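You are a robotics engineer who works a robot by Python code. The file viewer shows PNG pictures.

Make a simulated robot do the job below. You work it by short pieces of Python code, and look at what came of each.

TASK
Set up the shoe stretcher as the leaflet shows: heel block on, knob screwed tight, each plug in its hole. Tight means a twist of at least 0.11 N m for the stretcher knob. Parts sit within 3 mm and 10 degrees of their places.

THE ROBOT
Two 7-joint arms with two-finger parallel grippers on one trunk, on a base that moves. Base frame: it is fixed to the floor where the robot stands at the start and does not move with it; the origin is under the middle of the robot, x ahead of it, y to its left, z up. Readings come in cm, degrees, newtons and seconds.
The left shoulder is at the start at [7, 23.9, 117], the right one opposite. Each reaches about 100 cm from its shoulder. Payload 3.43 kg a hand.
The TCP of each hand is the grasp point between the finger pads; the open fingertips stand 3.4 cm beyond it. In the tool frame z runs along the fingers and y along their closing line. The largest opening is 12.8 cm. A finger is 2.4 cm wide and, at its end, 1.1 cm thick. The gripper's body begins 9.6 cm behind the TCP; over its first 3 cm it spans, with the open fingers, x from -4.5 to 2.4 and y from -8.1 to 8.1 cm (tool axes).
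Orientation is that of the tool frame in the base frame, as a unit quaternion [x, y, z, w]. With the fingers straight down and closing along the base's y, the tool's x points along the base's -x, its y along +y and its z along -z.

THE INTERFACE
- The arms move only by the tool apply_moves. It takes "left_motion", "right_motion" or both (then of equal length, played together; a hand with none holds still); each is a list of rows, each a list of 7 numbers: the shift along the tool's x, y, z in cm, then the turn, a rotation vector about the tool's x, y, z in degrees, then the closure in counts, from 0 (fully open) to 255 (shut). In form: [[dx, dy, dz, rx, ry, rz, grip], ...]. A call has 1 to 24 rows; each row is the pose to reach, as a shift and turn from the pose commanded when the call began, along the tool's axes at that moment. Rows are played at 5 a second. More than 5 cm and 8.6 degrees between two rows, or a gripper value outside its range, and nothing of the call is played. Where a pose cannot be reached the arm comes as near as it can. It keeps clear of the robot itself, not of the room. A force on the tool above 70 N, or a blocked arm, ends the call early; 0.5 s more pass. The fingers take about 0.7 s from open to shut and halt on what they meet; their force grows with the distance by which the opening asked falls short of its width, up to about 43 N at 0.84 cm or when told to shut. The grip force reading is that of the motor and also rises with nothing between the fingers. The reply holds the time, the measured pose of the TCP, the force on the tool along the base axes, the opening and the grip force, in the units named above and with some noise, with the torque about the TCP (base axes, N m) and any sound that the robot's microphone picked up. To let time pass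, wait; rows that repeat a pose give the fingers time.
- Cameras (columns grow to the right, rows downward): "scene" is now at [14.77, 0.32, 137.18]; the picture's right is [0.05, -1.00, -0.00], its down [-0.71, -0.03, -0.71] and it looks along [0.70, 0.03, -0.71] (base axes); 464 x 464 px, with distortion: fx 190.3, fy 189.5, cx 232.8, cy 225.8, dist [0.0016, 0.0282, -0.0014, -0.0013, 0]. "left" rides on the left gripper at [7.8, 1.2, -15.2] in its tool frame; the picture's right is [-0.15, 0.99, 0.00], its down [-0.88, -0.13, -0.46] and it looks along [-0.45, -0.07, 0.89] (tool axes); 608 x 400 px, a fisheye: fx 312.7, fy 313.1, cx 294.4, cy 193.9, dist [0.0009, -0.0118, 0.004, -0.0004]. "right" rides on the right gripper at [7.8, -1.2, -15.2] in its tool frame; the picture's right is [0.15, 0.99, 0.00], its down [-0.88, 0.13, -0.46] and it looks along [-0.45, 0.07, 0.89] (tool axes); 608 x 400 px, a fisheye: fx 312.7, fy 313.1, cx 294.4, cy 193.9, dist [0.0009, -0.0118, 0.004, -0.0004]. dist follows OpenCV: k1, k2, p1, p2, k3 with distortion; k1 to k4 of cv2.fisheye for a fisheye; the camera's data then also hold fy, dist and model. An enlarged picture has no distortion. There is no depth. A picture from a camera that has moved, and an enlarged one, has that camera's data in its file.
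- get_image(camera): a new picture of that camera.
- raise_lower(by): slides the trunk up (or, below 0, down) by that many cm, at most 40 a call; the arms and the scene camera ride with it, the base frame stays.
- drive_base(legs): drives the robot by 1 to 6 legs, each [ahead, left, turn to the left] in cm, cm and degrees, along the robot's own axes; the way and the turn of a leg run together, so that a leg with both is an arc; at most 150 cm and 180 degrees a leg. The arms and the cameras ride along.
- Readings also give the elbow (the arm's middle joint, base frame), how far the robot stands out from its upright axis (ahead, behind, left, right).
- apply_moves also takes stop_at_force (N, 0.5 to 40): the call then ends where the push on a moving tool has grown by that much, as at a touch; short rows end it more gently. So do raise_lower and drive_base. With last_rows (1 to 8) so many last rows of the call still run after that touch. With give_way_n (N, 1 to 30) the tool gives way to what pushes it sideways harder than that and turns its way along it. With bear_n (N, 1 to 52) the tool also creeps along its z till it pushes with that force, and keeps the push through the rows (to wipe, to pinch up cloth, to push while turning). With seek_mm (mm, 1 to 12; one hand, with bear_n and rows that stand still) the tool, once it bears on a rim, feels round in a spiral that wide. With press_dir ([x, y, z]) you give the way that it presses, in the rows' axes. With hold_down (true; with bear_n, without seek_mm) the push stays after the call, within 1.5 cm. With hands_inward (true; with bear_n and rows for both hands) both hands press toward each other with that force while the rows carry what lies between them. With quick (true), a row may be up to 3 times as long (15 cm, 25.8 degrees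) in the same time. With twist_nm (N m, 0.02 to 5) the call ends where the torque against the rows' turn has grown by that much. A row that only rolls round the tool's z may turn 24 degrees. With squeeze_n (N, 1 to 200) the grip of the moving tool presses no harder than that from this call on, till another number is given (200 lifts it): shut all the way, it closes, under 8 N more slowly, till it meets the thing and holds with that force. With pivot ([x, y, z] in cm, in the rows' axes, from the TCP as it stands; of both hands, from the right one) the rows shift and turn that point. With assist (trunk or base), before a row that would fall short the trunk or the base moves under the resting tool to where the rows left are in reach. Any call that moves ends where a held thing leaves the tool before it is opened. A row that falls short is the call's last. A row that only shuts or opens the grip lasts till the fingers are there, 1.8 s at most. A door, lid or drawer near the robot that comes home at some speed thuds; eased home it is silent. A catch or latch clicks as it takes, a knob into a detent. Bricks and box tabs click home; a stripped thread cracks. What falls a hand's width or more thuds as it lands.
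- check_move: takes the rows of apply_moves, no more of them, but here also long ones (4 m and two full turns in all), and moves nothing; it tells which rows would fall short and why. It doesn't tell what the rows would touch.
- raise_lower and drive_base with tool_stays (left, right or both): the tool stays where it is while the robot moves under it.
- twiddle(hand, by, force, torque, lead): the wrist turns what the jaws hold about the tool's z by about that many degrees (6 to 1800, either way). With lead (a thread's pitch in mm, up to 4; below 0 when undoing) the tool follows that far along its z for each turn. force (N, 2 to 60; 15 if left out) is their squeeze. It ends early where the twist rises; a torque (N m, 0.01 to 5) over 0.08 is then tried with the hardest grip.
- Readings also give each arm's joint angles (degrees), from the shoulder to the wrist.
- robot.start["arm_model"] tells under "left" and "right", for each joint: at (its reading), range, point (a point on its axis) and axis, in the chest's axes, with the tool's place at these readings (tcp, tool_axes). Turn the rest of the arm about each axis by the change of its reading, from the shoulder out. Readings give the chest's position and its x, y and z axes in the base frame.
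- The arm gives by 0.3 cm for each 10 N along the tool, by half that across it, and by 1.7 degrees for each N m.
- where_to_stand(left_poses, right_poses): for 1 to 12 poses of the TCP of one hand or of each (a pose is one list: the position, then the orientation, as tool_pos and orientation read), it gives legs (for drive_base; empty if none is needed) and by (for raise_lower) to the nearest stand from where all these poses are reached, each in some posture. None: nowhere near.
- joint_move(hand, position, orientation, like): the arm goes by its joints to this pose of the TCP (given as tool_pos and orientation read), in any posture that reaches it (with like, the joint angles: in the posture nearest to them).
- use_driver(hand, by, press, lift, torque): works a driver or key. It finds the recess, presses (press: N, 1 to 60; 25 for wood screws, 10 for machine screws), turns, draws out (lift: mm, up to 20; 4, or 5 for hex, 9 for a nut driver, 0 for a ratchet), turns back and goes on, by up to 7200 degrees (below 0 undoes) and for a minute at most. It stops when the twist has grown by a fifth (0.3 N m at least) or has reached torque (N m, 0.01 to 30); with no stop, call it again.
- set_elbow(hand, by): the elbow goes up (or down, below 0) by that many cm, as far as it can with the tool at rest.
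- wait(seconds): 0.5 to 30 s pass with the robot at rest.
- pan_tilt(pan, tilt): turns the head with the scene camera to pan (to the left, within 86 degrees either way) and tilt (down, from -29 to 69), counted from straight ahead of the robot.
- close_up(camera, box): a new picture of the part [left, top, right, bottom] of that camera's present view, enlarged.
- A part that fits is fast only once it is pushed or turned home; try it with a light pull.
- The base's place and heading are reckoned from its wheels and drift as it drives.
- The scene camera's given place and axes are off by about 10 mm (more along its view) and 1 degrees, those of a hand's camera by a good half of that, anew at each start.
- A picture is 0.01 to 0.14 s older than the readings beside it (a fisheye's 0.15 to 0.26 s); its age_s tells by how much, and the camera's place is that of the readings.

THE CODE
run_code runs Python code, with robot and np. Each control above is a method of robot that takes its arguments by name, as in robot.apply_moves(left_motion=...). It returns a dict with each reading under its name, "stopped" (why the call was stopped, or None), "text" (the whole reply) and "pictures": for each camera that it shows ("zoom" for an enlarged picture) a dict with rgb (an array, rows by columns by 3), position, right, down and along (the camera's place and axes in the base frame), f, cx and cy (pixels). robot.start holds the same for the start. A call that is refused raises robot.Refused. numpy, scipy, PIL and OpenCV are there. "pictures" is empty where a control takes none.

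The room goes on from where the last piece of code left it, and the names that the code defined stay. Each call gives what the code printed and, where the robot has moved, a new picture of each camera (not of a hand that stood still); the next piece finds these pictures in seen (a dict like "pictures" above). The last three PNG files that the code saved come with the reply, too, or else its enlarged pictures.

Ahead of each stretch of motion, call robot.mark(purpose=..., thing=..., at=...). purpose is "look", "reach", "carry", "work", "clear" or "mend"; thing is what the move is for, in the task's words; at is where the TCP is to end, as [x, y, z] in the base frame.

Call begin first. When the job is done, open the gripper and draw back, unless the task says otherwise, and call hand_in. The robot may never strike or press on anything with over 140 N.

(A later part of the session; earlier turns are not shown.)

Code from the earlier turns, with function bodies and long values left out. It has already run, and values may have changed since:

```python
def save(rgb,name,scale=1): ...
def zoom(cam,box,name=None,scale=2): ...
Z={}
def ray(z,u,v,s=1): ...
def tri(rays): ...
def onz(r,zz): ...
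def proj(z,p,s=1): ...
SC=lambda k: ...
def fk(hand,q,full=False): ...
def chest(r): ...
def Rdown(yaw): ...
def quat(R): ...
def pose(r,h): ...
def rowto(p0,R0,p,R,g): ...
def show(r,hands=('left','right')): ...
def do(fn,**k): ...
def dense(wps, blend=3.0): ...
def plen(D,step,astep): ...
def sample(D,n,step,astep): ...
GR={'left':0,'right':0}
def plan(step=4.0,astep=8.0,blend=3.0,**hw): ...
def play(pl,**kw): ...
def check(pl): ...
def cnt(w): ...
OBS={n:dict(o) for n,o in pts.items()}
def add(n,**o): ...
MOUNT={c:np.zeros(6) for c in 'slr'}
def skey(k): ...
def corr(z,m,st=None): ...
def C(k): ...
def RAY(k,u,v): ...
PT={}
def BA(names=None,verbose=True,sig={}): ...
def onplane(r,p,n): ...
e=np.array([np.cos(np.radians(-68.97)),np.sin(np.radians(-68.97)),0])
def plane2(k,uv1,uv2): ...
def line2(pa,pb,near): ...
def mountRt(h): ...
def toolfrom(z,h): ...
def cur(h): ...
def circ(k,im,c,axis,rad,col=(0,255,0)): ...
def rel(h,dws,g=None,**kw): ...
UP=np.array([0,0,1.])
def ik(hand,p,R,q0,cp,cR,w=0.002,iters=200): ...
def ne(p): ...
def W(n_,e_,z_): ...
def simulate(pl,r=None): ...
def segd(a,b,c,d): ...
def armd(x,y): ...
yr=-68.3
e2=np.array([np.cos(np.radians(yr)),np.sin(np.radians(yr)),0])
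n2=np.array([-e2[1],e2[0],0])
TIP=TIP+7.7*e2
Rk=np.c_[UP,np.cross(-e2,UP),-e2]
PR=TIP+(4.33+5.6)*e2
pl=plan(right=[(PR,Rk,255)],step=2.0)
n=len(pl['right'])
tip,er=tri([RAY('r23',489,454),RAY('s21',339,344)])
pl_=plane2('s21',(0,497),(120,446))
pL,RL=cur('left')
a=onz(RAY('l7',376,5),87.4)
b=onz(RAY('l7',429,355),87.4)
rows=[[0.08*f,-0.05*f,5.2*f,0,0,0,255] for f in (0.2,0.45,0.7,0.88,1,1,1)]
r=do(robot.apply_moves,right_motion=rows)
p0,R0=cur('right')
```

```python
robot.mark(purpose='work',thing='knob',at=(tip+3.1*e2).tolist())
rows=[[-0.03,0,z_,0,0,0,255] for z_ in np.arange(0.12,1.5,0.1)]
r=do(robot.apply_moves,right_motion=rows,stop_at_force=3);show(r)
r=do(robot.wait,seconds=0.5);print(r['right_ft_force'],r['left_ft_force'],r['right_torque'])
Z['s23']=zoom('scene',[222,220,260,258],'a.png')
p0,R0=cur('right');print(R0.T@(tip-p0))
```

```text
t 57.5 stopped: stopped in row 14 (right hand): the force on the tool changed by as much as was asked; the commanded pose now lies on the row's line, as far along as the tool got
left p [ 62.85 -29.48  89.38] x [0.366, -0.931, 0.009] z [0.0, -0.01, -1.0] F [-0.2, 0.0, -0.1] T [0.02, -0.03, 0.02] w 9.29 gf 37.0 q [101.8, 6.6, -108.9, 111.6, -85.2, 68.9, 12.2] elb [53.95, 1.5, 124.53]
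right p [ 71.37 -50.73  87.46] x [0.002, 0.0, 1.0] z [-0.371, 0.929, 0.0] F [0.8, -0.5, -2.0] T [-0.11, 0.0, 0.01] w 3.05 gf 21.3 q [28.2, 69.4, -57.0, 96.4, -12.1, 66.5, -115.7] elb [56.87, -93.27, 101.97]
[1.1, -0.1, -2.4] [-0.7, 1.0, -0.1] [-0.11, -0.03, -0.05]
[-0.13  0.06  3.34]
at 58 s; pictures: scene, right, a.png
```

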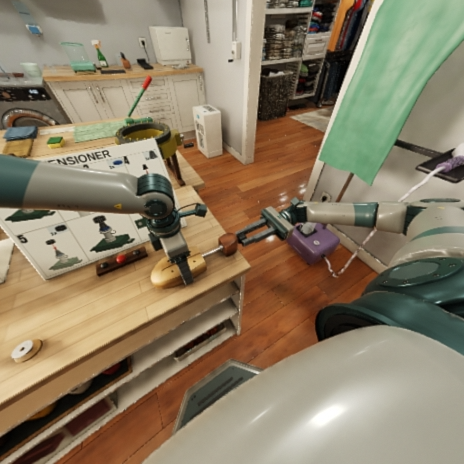

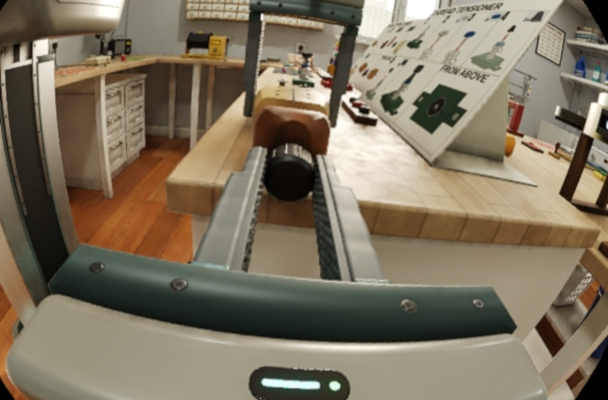

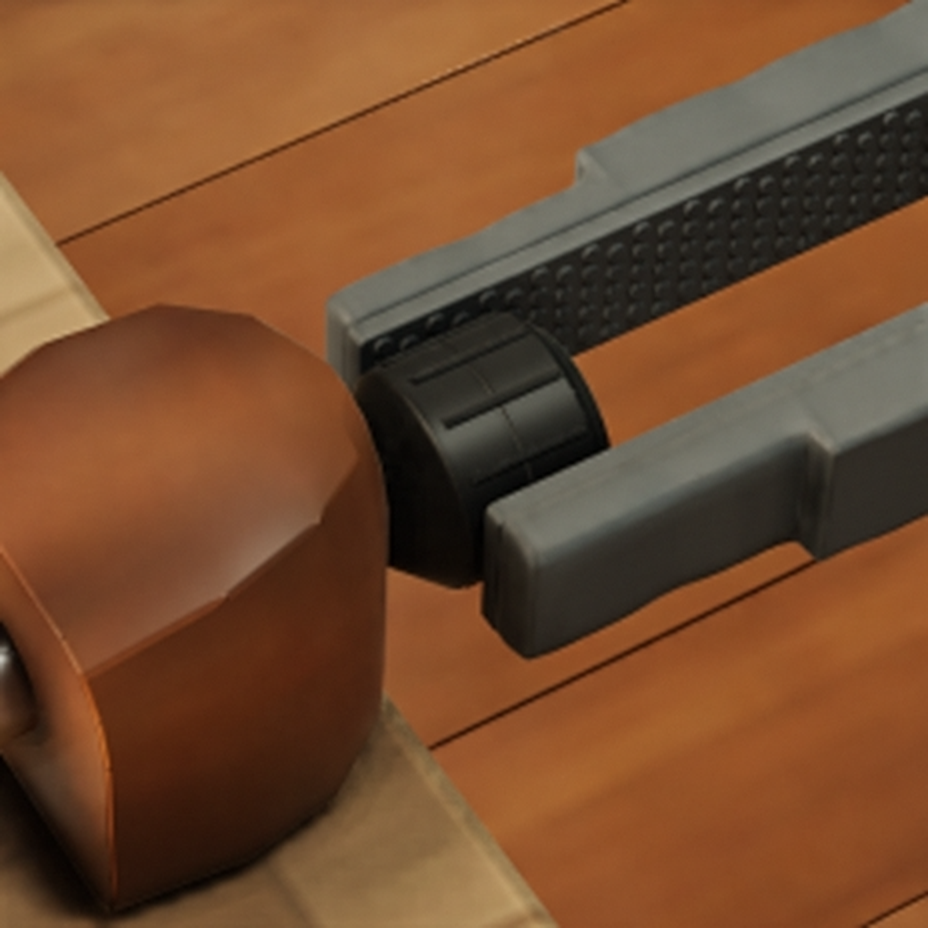

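```python
rows=[[-0.09,0.04,0,0,0,0,255]]*5
r=do(robot.apply_moves,right_motion=rows,bear_n=4);show(r);print(r['text'][:300]);print(r.get('right_mean force'),r.get('left_mean force'))
p0,R0=cur('right');print(R0.T@(tip-p0),ne(cur('left')[0]))
Z['s23']=zoom('scene',[222,220,260,258],'a.png')
```

```text
t 59.2 stopped: None
left p [ 62.85 -29.43  89.36] x [0.366, -0.931, 0.008] z [-0.001, -0.009, -1.0] F [-0.8, 2.6, -0.1] T [0.04, 0.0, -0.05] w 9.29 gf 36.8 q [101.8, 6.6, -109.0, 111.6, -85.2, 69.0, 12.2] elb [53.95, 1.5, 124.53]
right p [ 71.3  -50.7   87.42] x [0.001, -0.001, 1.0] z [-0.366, 0.93, 0.001] F [1.6, -3.2, -1.7] T [-0.02, -0.02, 0.01] w 3.05 gf 20.8 q [28.1, 69.3, -56.9, 96.4, -12.2, 66.4, -115.7] elb [56.77, -92.99, 102.16]
time: 59.2
left_tool_pos: [62.85, -29.43, 89.36]
left_orientation: [0.826, -0.563, 0.002, 0.004]
left_ft_force: [-0.8, 2.6, -0.1]
left_mean force: [-1.69, 2.61, -0.1]
left_torque: [0.04, 0.0, -0.05]
left_width: 9.29
left_gripper_force: 36.8
left_joint angles: [101.8, 6.6, -109.0, 111.6, -85.2, 69.0,
[1.45, -3.01, -1.43] [-1.69, 2.61, -0.1]
[0.01 0.06 3.26] [48.14 50.08 89.31]
at 59 s; pictures: scene, right, a.png
```

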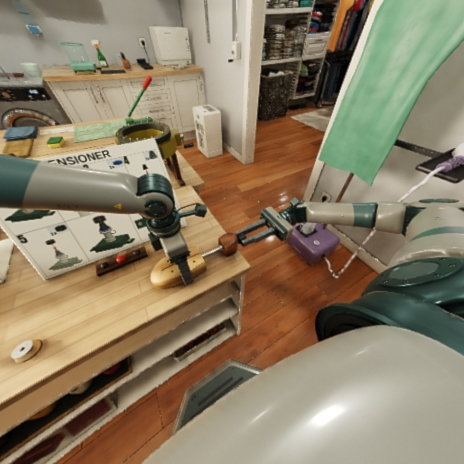

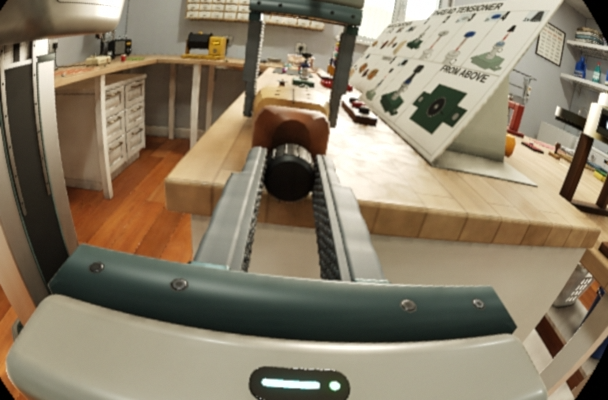

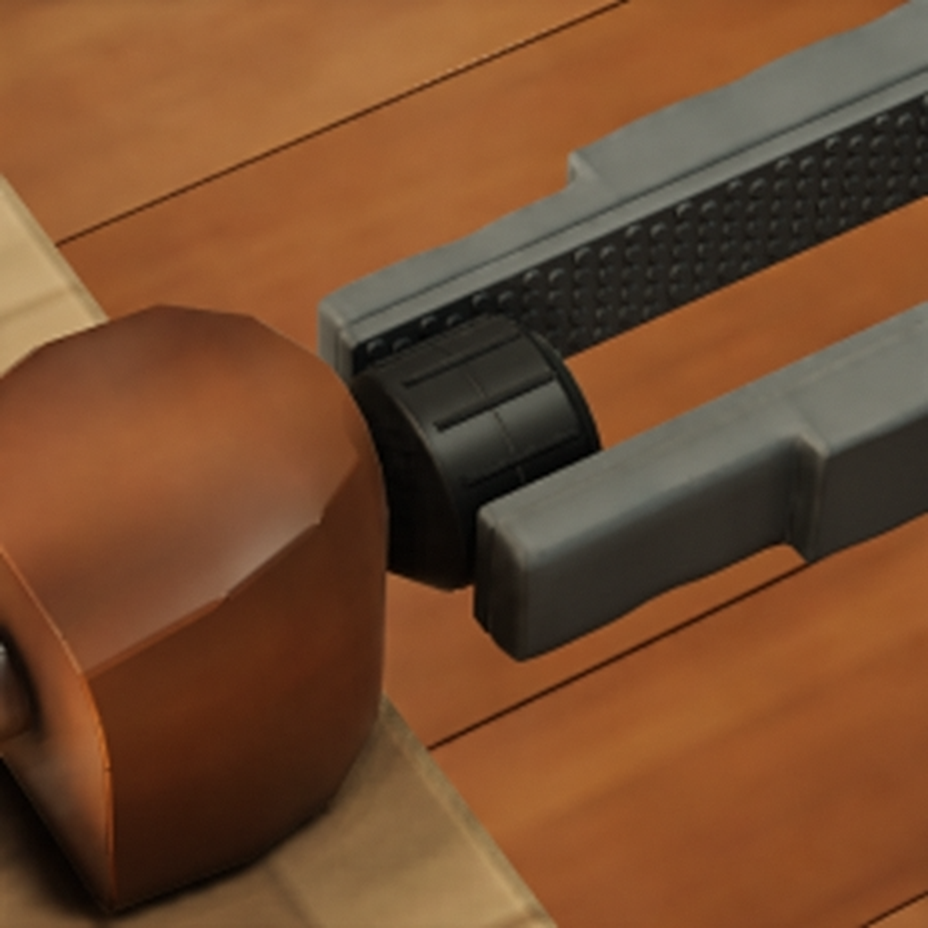

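```python
rows=[[0,0,0,0,0,float(a),255] for a in (10,25,45,65,85,105,125,145,162,175)]
r=do(robot.apply_moves,right_motion=rows,bear_n=4,twist_nm=0.15);show(r)
r=do(robot.wait,seconds=0.5);print(r['right_ft_force'],r['left_ft_force'],np.array(r['right_torque'])@(-e2))
p0,R0=cur('right');print(R0.T@(tip-p0),ne(p0),ne(cur('left')[0]))
Z['s23']=zoom('scene',[222,220,260,258],'a.png')
```

```text
t 62.1 stopped: None
left p [ 62.83 -29.57  89.38] x [0.366, -0.931, 0.008] z [-0.001, -0.009, -1.0] F [-1.5, 3.2, 0.5] T [0.08, -0.02, -0.06] w 9.29 gf 37.0 q [101.8, 6.6, -109.0, 111.7, -85.3, 69.0, 12.2] elb [53.95, 1.5, 124.53]
right p [ 71.33 -50.73  87.53] x [0.076, 0.031, -0.997] z [-0.366, 0.931, 0.001] F [1.7, -2.1, -0.9] T [-0.02, -0.01, -0.17] w 3.05 gf 20.8 q [49.0, 71.8, -85.0, 96.7, -1.6, 65.0, 49.5] elb [59.53, -92.79, 106.54]
[2.2, -2.1, -1.2] [-2.6, 2.5, 0.1] 0.012988793288078854
[ 0.14 -0.01  3.17] [48.33 72.96 87.47] [48.15 50.07 89.3 ]
at 63 s; pictures: scene, right, a.png
```

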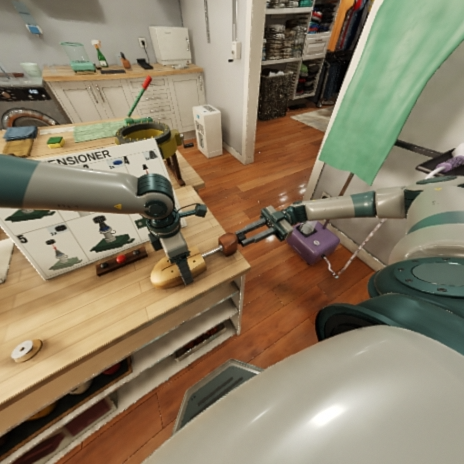

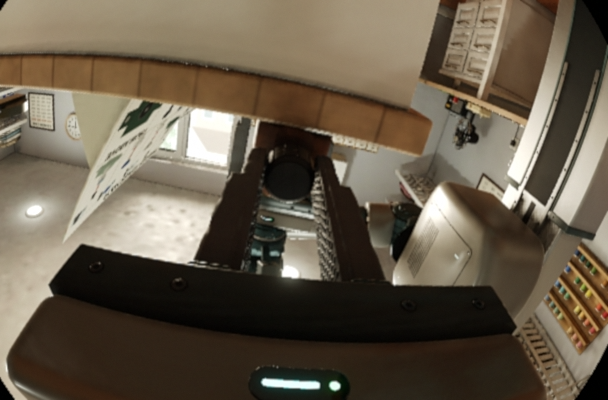

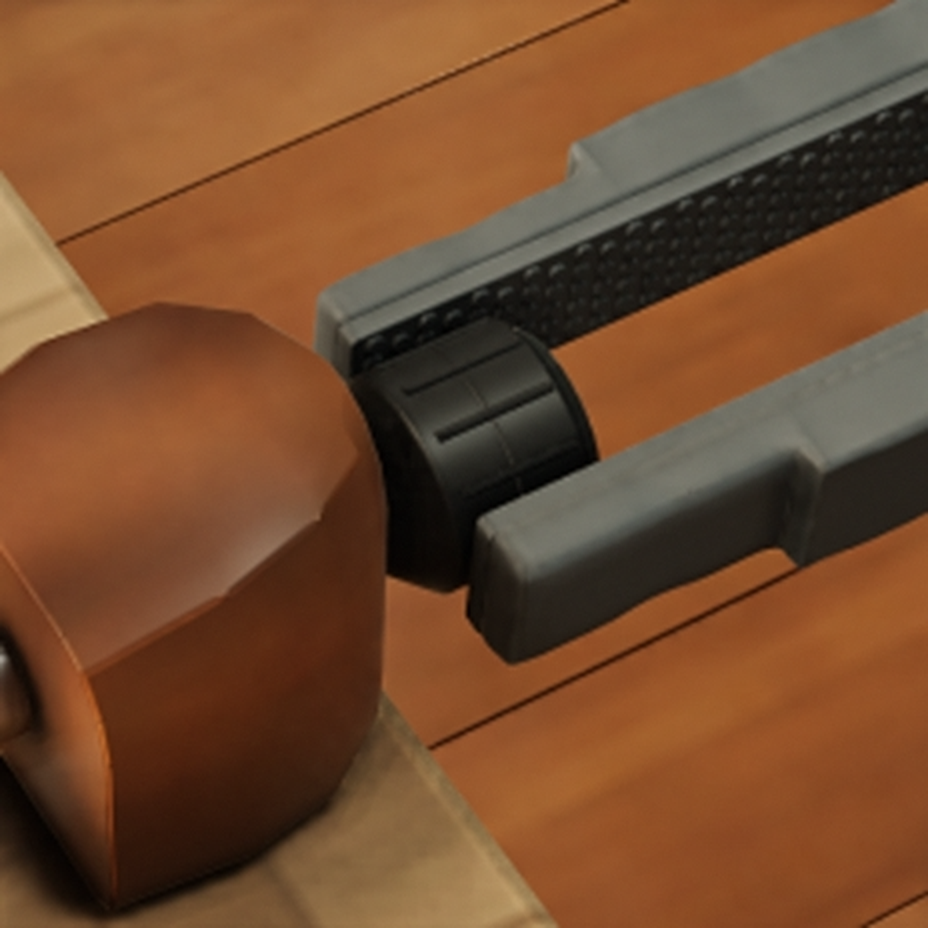

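```python
r=do(robot.twiddle,hand='right',by=1440,force=15,torque=0.18,lead=1.25);print(r['text']);show(r)
p0,R0=cur('right');print(R0.T@(tip-p0),ne(p0),ne(cur('left')[0]))
Z['s23']=zoom('scene',[222,220,260,258],'a.png')
Z['s24']=zoom('scene',[140,215,290,315],'b.png')
```

```text
time: 130.3
left_tool_pos: [63.01, -29.51, 89.39]
left_orientation: [0.827, -0.562, 0.004, 0.004]
left_ft_force: [-0.1, -0.1, -0.1]
left_mean force: [0.49, -0.59, -0.04]
left_torque: [-0.03, -0.06, -0.01]
left_width: 9.28
left_gripper_force: 37.0
left_joint angles: [101.8, 6.6, -108.9, 111.6, -85.2, 68.9, 12.2]
left_elbow: [53.95, 1.5, 124.53]
right_tool_pos: [71.15, -50.51, 87.45]
right_orientation: [0.66, -0.242, -0.475, -0.529]
right_ft_force: [0.3, -0.8, 0.1]
right_mean force: [0.02, 0.13, 0.04]
right_torque: [-0.01, -0.04, -0.01]
right_width: 4.74
right_gripper_force: 0.1
right_joint angles: [21.9, 67.0, -47.6, 96.2, -16.2, 67.6, 40.2]
right_elbow: [55.85, -92.56, 100.33]
trunk travel left (down, up): [-65.0, 29.0]
robot x, y, heading: [18.18, -40.63, 22.0]
stands out: [56.5, 29.9, 33.1, 70.6]
chest position: [18.36, -40.69, 116.94]
chest axes: [[0.9297, 0.3683, -0.0035], [-0.3683, 0.9297, 0.0021], [0.004, -0.0007, 1.0]]
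head pan, tilt: [-29.9, 46.9]
fingers rolled: 903.0
strokes: 8
stopped: the twist at the wrist rose to the torque asked for
t 130.3 stopped: the twist at the wrist rose to the torque asked for
left p [ 63.01 -29.51  89.39] x [0.368, -0.93, 0.011] z [0.002, -0.011, -1.0] F [-0.1, -0.1, -0.1] T [-0.03, -0.06, -0.01] w 9.28 gf 37.0 q [101.8, 6.6, -108.9, 111.6, -85.2, 68.9, 12.2] elb [53.95, 1.5, 124.53]
right p [ 71.15 -50.51  87.45] x [0.431, 0.183, -0.883] z [-0.371, 0.929, 0.011] F [0.3, -0.8, 0.1] T [-0.01, -0.04, -0.01] w 4.74 gf 0.1 q [21.9, 67.0, -47.6, 96.2, -16.2, 67.6, 40.2] elb [55.85, -92.56, 100.33]
[0.22 0.09 3.01] [48.36 72.81 87.53] [48.12 49.95 89.39]
at 130 s; pictures: scene, right, a.png, b.png
```

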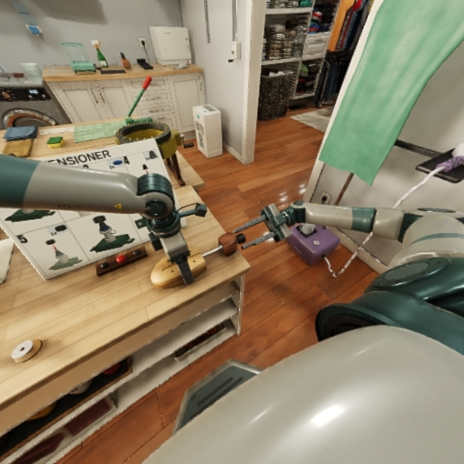

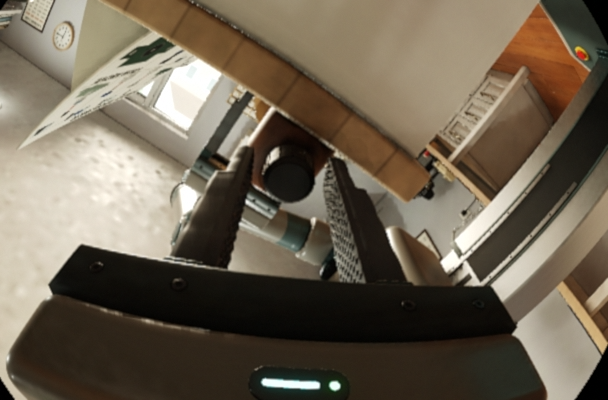

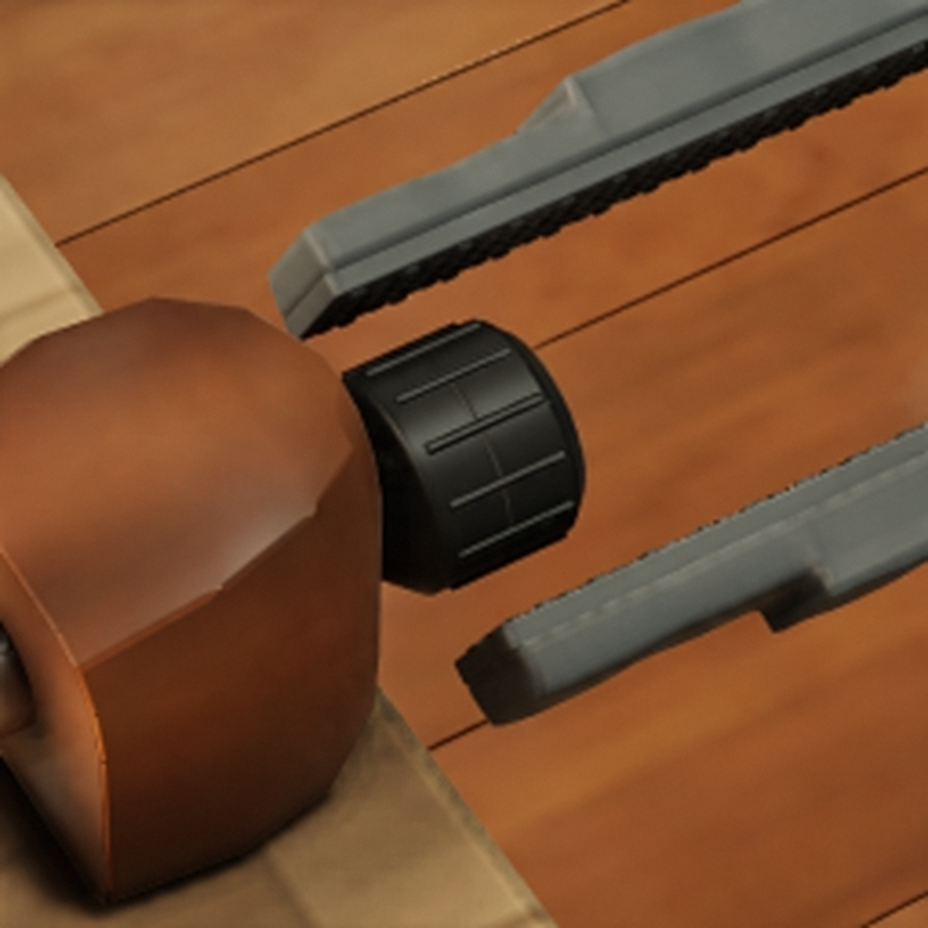

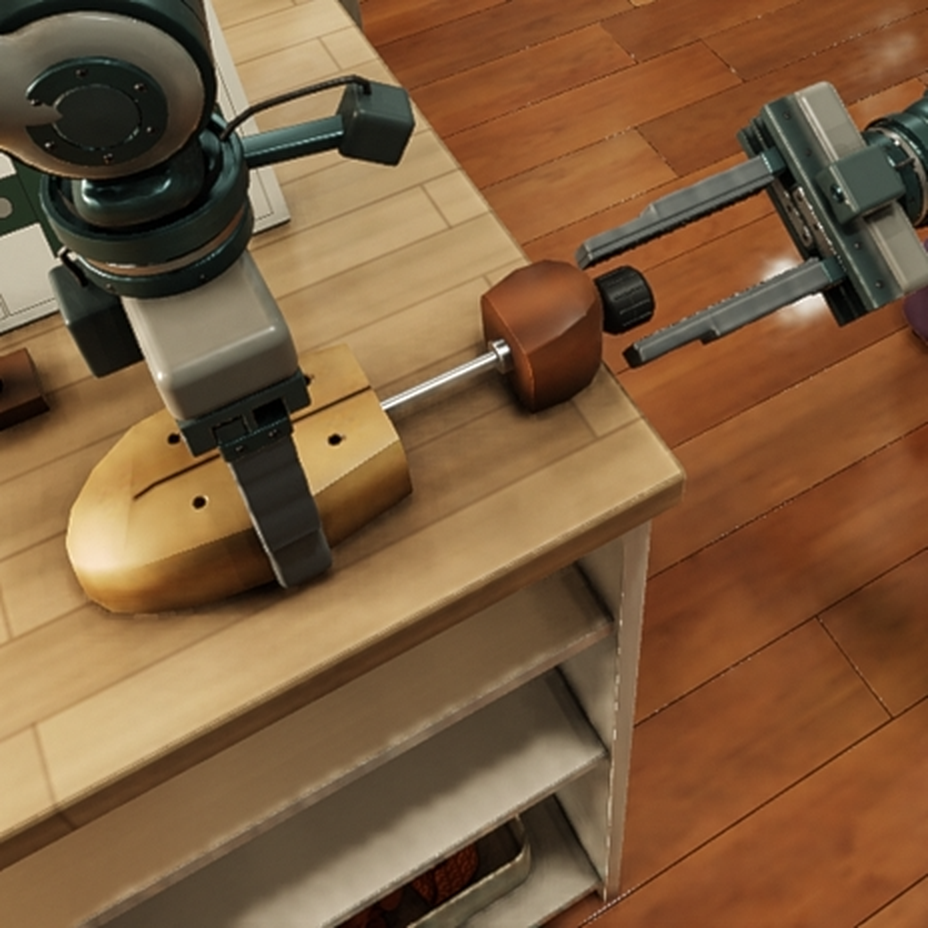

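```python
a=onz(RAY('r13',611,177),87.4);b=onz(RAY('r13',539,634),87.4);c=onz(RAY('r13',622,116),87.4);print('collar outer to tip',(b-a)@e,'collar thick',(a-c)@e)
Z['r25']=zoom('right',[235,100,345,210],'a.png',1.6)
Z['s25']=zoom('scene',[208,222,252,266],None)
im=Z['r25']['rgb'].astype(float);save(np.clip((im/255)**0.55*255,0,255),'a.png',1.6)
im=Z['s25']['rgb'].astype(float);save(np.clip((im/255)**0.7*255,0,255),'b.png',2)
```

```text
collar outer to tip 6.421761489753387 collar thick 0.7102711096503322
at 130 s; pictures: a.png, b.png
```

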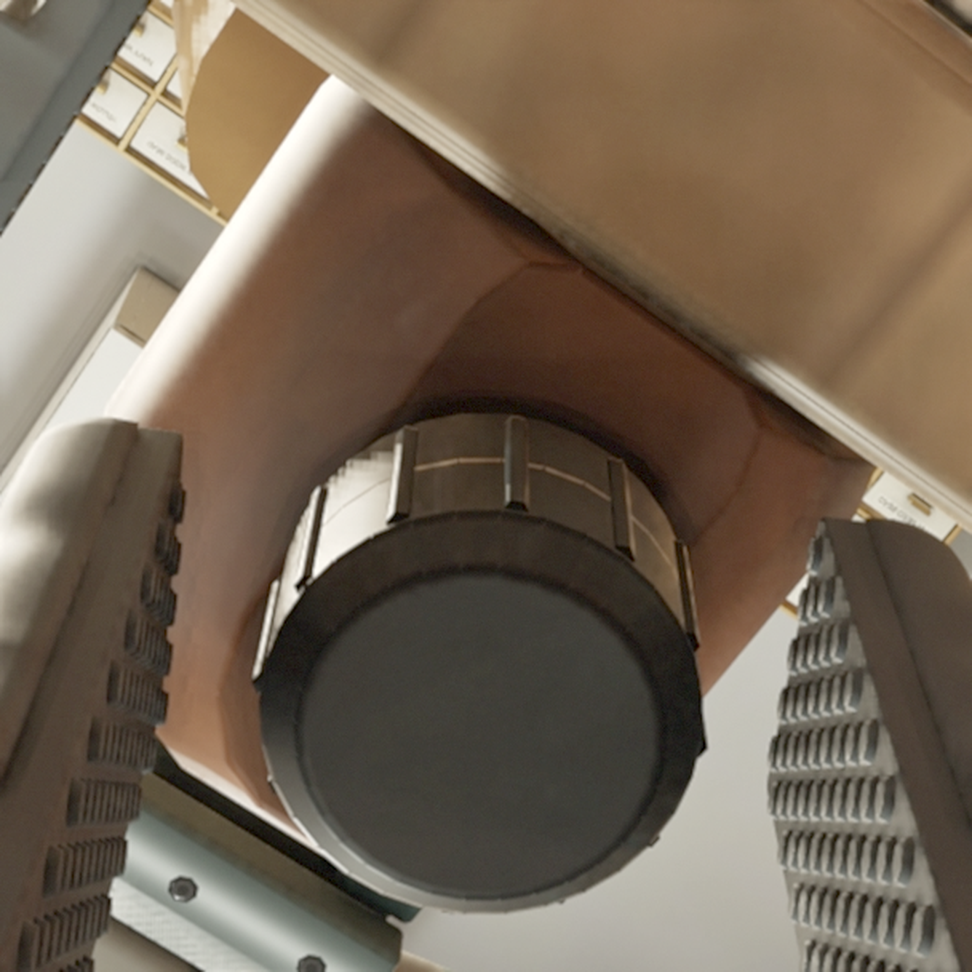

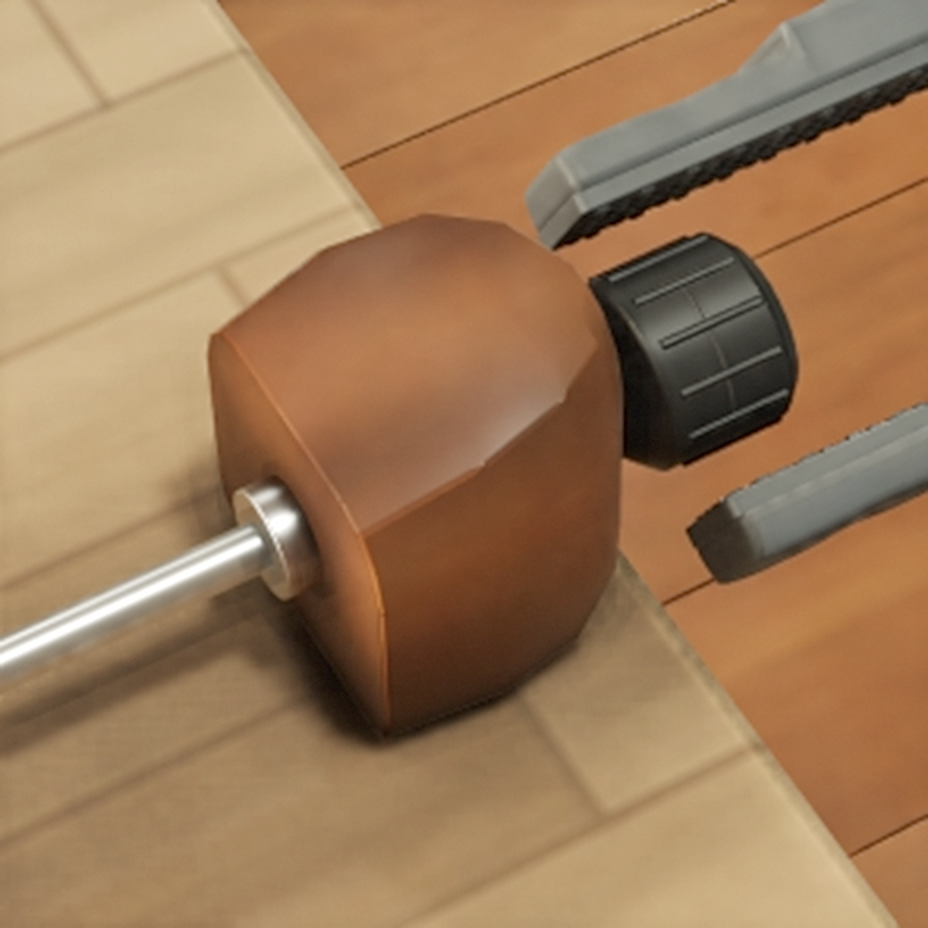

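```python
def cyl_hit(r_,c,a,rad):
    o,d=r_;w=o-c;d1=d-a*(d@a);w1=w-a*(w@a);A=d1@d1;B=2*d1@w1;Cc=w1@w1-rad**2
    t=(-B-np.sqrt(B*B-4*A*Cc))/(2*A);return o+t*d
pg,Rg=toolfrom(Z['r20'],'right')
back=Rg.T@(onz(RAY('r20',485,590),87.97)-pg);print('back face in tool',back)
for uv in [(495,315),(437,321),(555,327)]:
    print('seam from back',(Rg.T@(cyl_hit(RAY('r20',*uv),pg+Rg@back,Rg[:,2],1.6)-pg)-back)[2].round(2))
axp=tip+[0,0,0.08]
col=onplane(RAY('s25',263,546),axp,n2*0.6+UP*0.8);col2=onplane(RAY('s25',263,546),axp,n2);print('collar toe face',((col-axp)@e2).round(2),((col2-axp)@e2).round(2),ne(col2))
for uv in [(695,300),(718,350),(728,400)]: print('seam',((cyl_hit(RAY('s25',*uv),axp,e2,1.6)-axp)@e2).round(2))
print('collar outer',[((cyl_hit(RAY('s25',*uv),axp,e2,0.9)-axp)@e2).round(2) for uv in [(270,520),(303,505)]])
```

```text
back face in tool [0.04 0.01 1.34]
seam from back 1.26
seam from back 1.24
seam from back 1.23
collar toe face -6.95 -6.95 [48.26 62.84 87.41]
seam 0.48
seam 0.43
seam 0.35
collar outer [np.float64(-6.9), np.float64(-6.34)]
at 130 s; pictures: none, as the robot has not moved
```

```python
GR['right']=cnt(4.8)
pL,RL=cur('left');p0,R0=cur('right')
robot.mark(purpose='carry',thing='shoe stretcher',at=(pL-7.6*e2).tolist())
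n=7
pl={'right':sample(dense([(p0,R0,cnt(4.8)),(p0+6*e2,R0,cnt(7))]),n,2,8),'left':sample(dense([(pL,RL,255),(pL-7.6*e2-0.02*UP,RL,255)]),n,2,8)}
for h in pl: pl[h]+=[pl[h][-1]]
r=play(pl);show(r)
Z['s26']=zoom('scene',[90,235,150,295],'a.png')
Z['s27']=zoom('scene',[105,215,255,325],'b.png')
Z['r26']=zoom('right',[140,40,380,260],'c.png',1.4)
```

```text
t 132.9 stopped: None
left p [ 60.01 -22.46  89.29] x [0.368, -0.93, 0.011] z [0.002, -0.011, -1.0] F [-0.3, 1.1, 0.0] T [-0.36, -0.14, 0.0] w 9.28 gf 36.9 q [102.4, 16.7, -110.6, 119.8, -87.8, 68.8, 10.4] elb [50.28, 7.87, 124.86]
right p [ 73.51 -56.19  87.62] x [0.436, 0.183, -0.881] z [-0.37, 0.929, 0.01] F [0.3, 0.0, -0.7] T [-0.02, -0.04, 0.02] w 6.93 gf 0.1 q [21.3, 69.4, -46.3, 88.8, -14.0, 76.8, 38.2] elb [55.16, -93.51, 101.77]
at 133 s; pictures: scene, right, left, a.png, b.png, c.png
```

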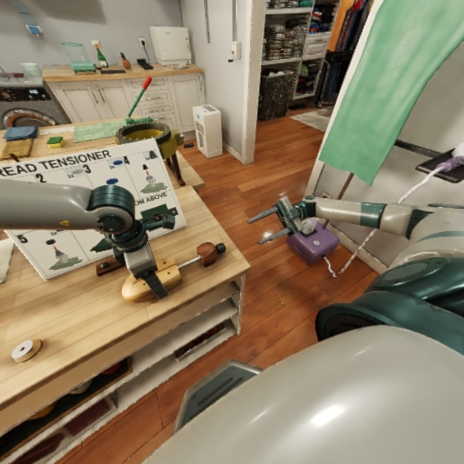

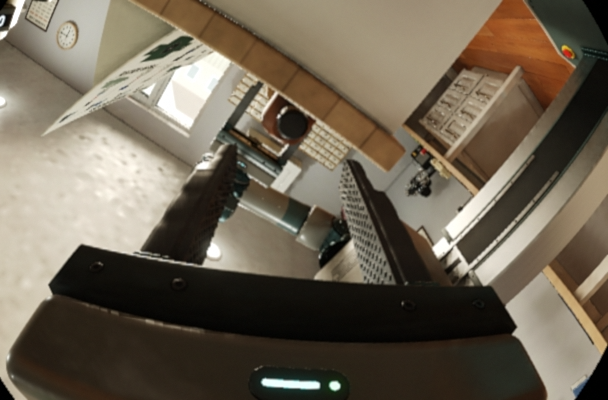

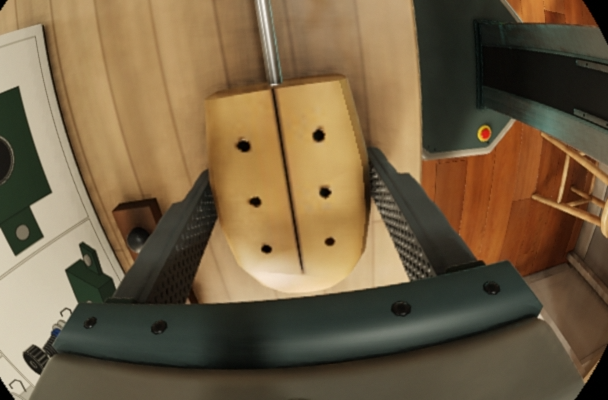

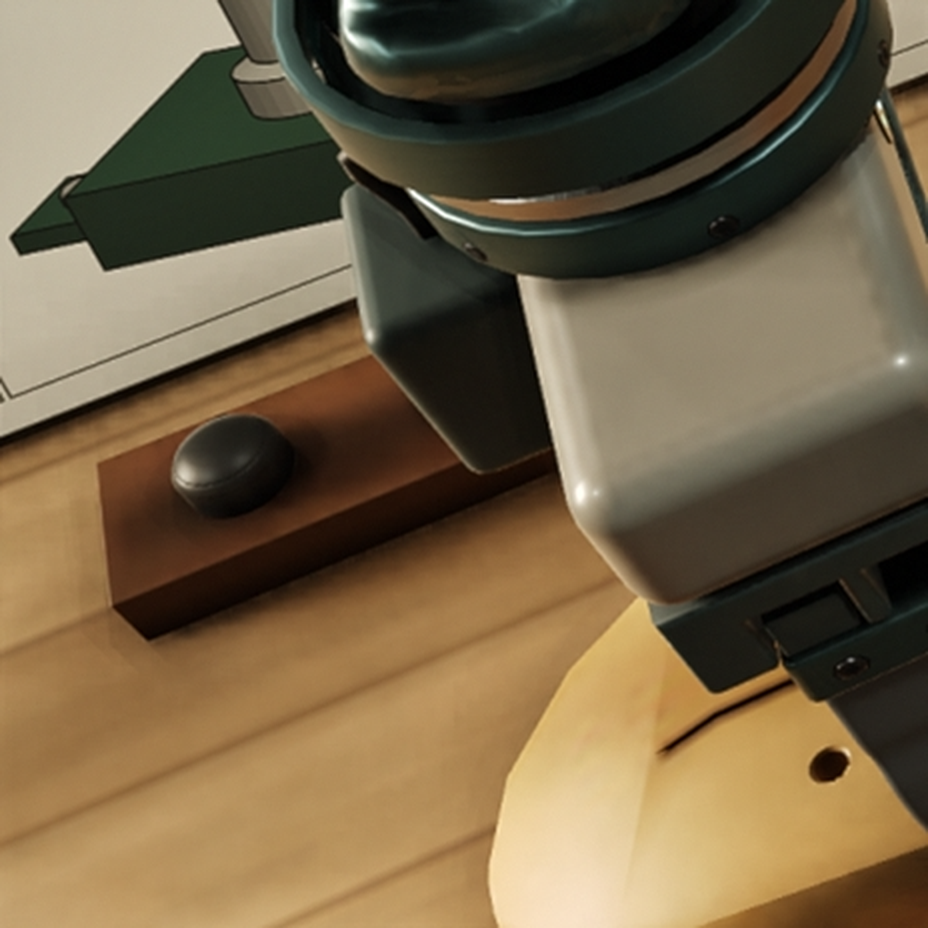

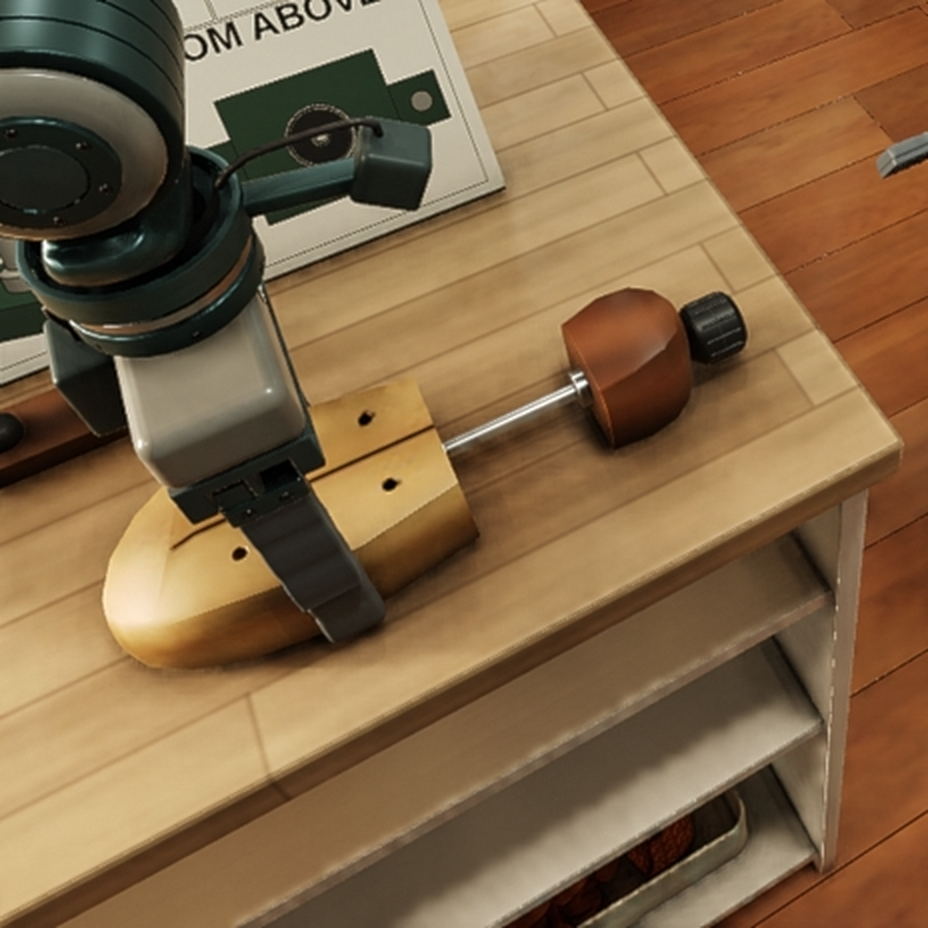

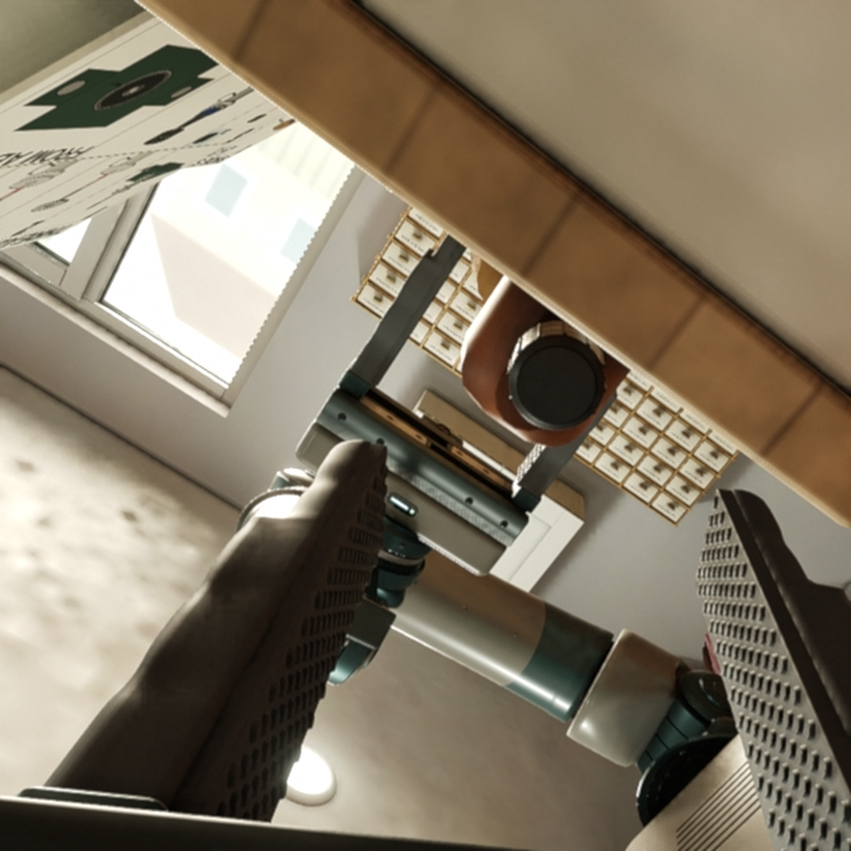

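```python
full=robot.get_image(camera='right')['pictures']['right']
f22=dict(full);f22.update({k:Z['r22'][k] for k in('position','right','down','along')});f22=corr(f22,MOUNT['r'])
sc=corr(robot.get_image(camera='scene')['pictures']['scene'],MOUNT['s'])
top,er=tri([ray(f22,504,95),ray(sc,155,139)]);bot,er2=tri([ray(f22,381,235),ray(sc,187,226)]);print(ne(top),er,ne(bot),er2)
lean=(ne(top)[0]-ne(bot)[0])/(top[2]-bot[2]);print(np.degrees(np.arctan(lean)),'n at z=99.4',ne(bot)[0]+lean*14.4)
print('bottom edge near plugs',ne(onz(RAY('s26',0,440),85)),ne(onz(RAY('s26',350,305),85)),ne(onz(RAY('l5',140,850),85)))
print('holder',ne(onz(RAY('s26',112,608),86.2)),ne(onz(RAY('s26',149,640),85)),ne(onz(RAY('s26',99,463),86.2)))
```

```text
[ 79.16  57.2  111.19] [0.05 0.05] [64.91 57.32 85.07] [0.13 0.13]
28.614714067241888 n at z=99.4 72.76950752400863
bottom edge near plugs [64.4  25.78 85.  ] [64.44 32.3  85.  ] [64.7  30.84 85.  ]
holder [58.14 27.96 86.2 ] [58.07 28.03 85.  ] [61.72 27.97 86.2 ]
at 133 s; pictures: none, as the robot has not moved
```

```python
pL,RL=cur('left')
robot.mark(purpose='clear',thing='shoe stretcher',at=(pL+7.5*UP).tolist())
r=do(robot.apply_moves,left_motion=[[0,0,0,0,0,0,cnt(11.3)]]);GR['left']=cnt(11.3)
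RP=Rdown(yr)
robot.mark(purpose='reach',thing='red plug',at=W(60.05,35,89.8).tolist())
pl=plan(left=[(pL+7.8*UP,RP,cnt(11.3)),(W(57,36.8,96.5),RP,cnt(5.0)),(W(60.05,35,92.6),RP,cnt(4.2))],step=2.6,blend=2)
pl['left']+=[pl['left'][-1]]*2
for p,R,g in pl['left']: print(ne(p),round(12.8*(1-g/255),1))
r=play(pl);show(r,['left']);print(ne(cur('left')[0]))
Z['l8']=zoom('left',[215,60,375,260],'a.png',1.6)
Z['s28']=zoom('scene',[85,235,145,295],'b.png')
Z['s29']=zoom('scene',[115,245,185,315],'c.png')
```

```text
[48.08 42.41 90.81] 11.3
[48.05 42.42 93.38] 11.3
[48.1  42.37 95.95] 11.3
[49.85 41.26 97.03] 10.0
[52.03 39.9  96.87] 8.5
[54.21 38.54 96.71] 7.0
[56.37 37.2  96.38] 5.4
[58.19 36.1  94.98] 4.7
[59.38 35.4  93.46] 4.4
[60.05 35.   92.6 ] 4.2
[60.05 35.   92.6 ] 4.2
[60.05 35.   92.6 ] 4.2
t 136.8 stopped: None
left p [ 68.52 -11.21  92.59] x [0.366, -0.931, 0.003] z [0.003, -0.002, -1.0] F [1.1, 0.6, 0.1] T [0.02, 0.0, 0.01] w 4.2 gf 0.0 q [103.4, 25.4, -109.4, 104.1, -81.5, 73.9, -14.6] elb [46.23, 12.99, 125.1]
[59.92 34.92 92.64]
at 137 s; pictures: scene, left, a.png, b.png, c.png
```

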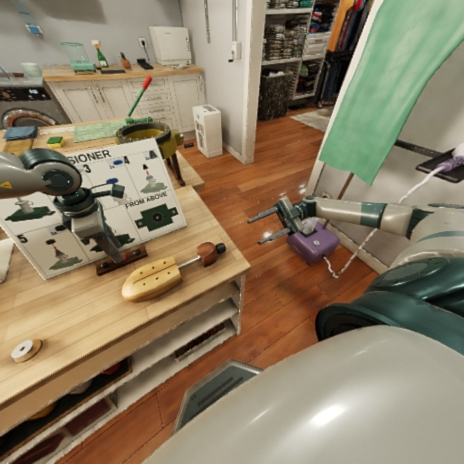

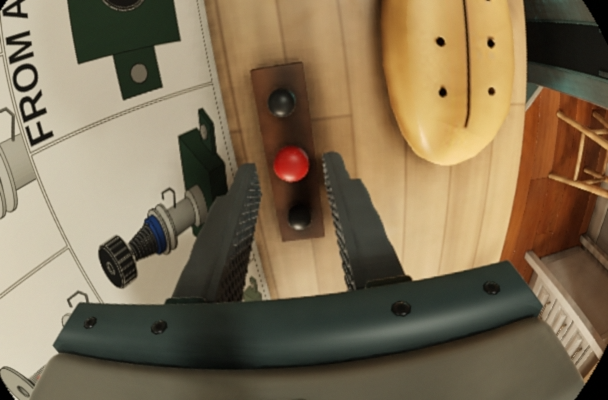

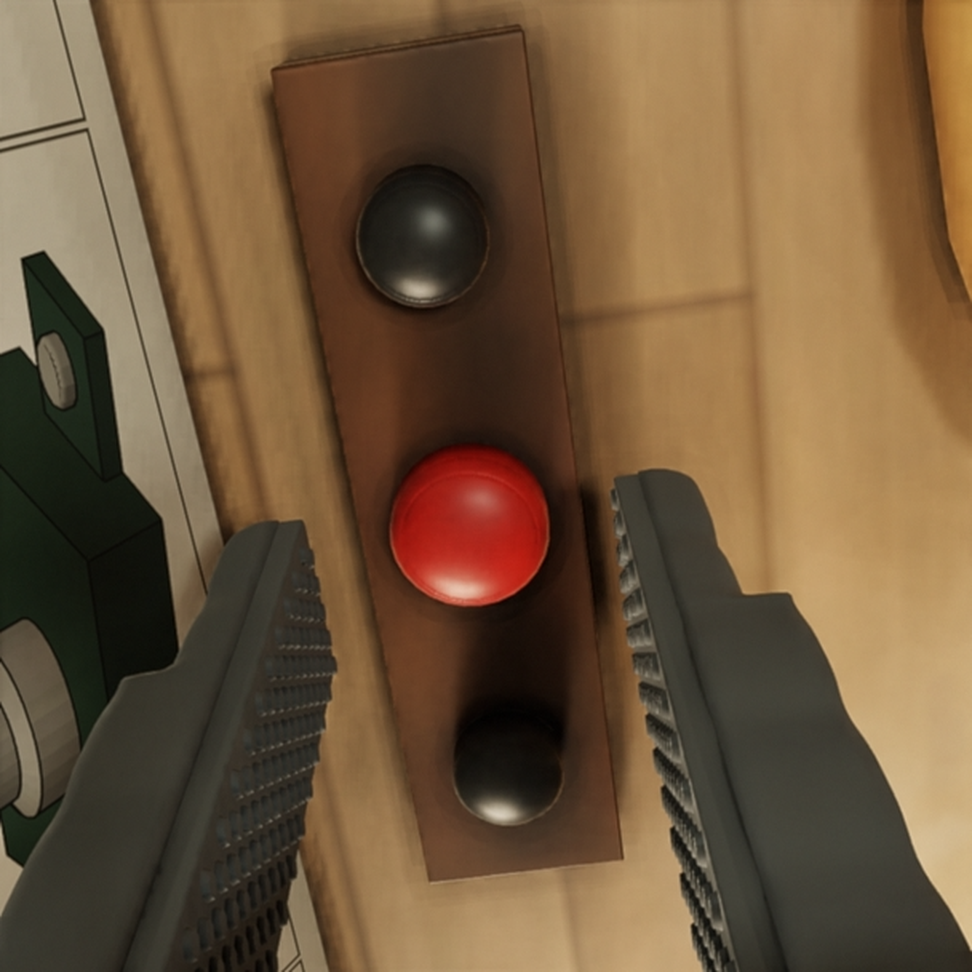

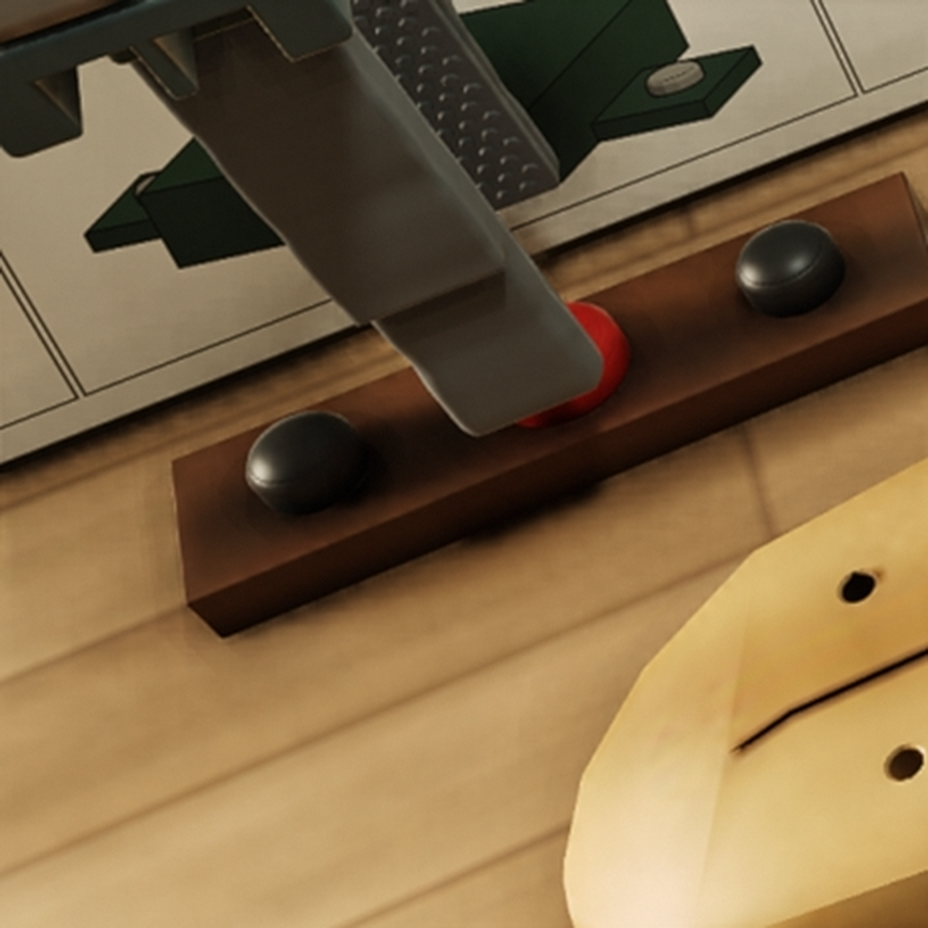

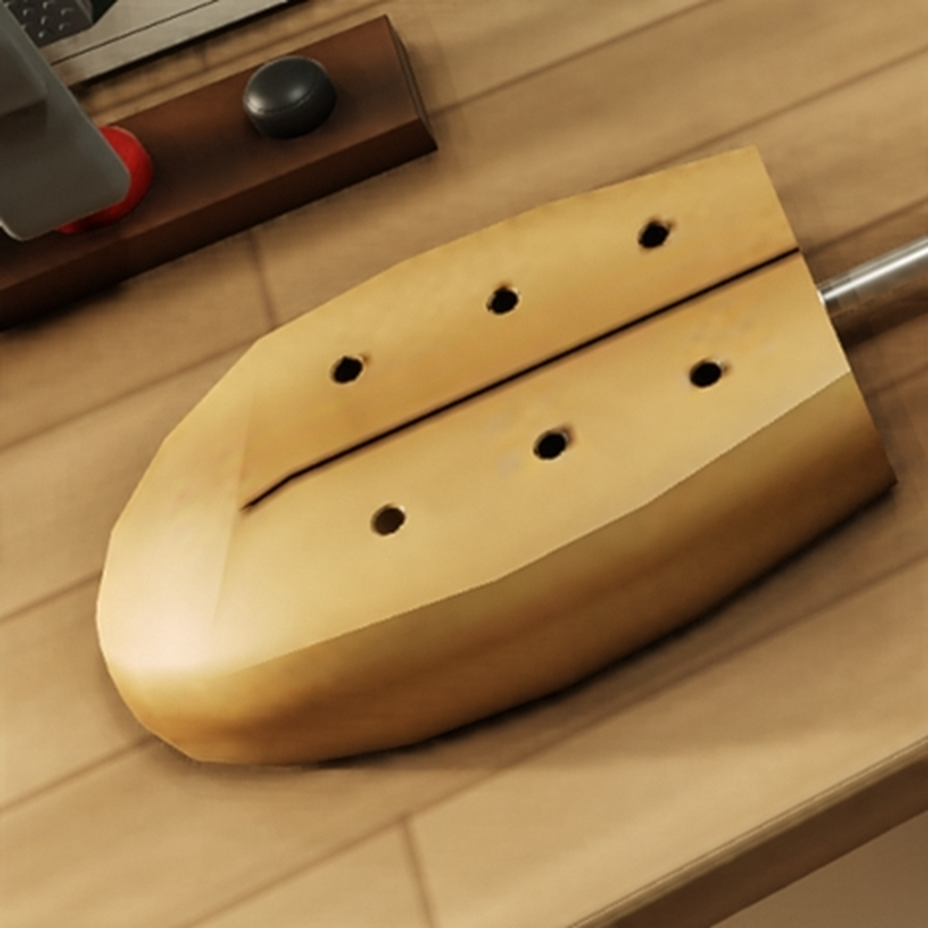

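```python
Z['l9']=zoom('left',[410,10,520,120],'a.png',1.6)
Z['l10']=zoom('left',[250,125,330,205],'b.png',1.6)
```

```text
at 137 s; pictures: a.png, b.png
```

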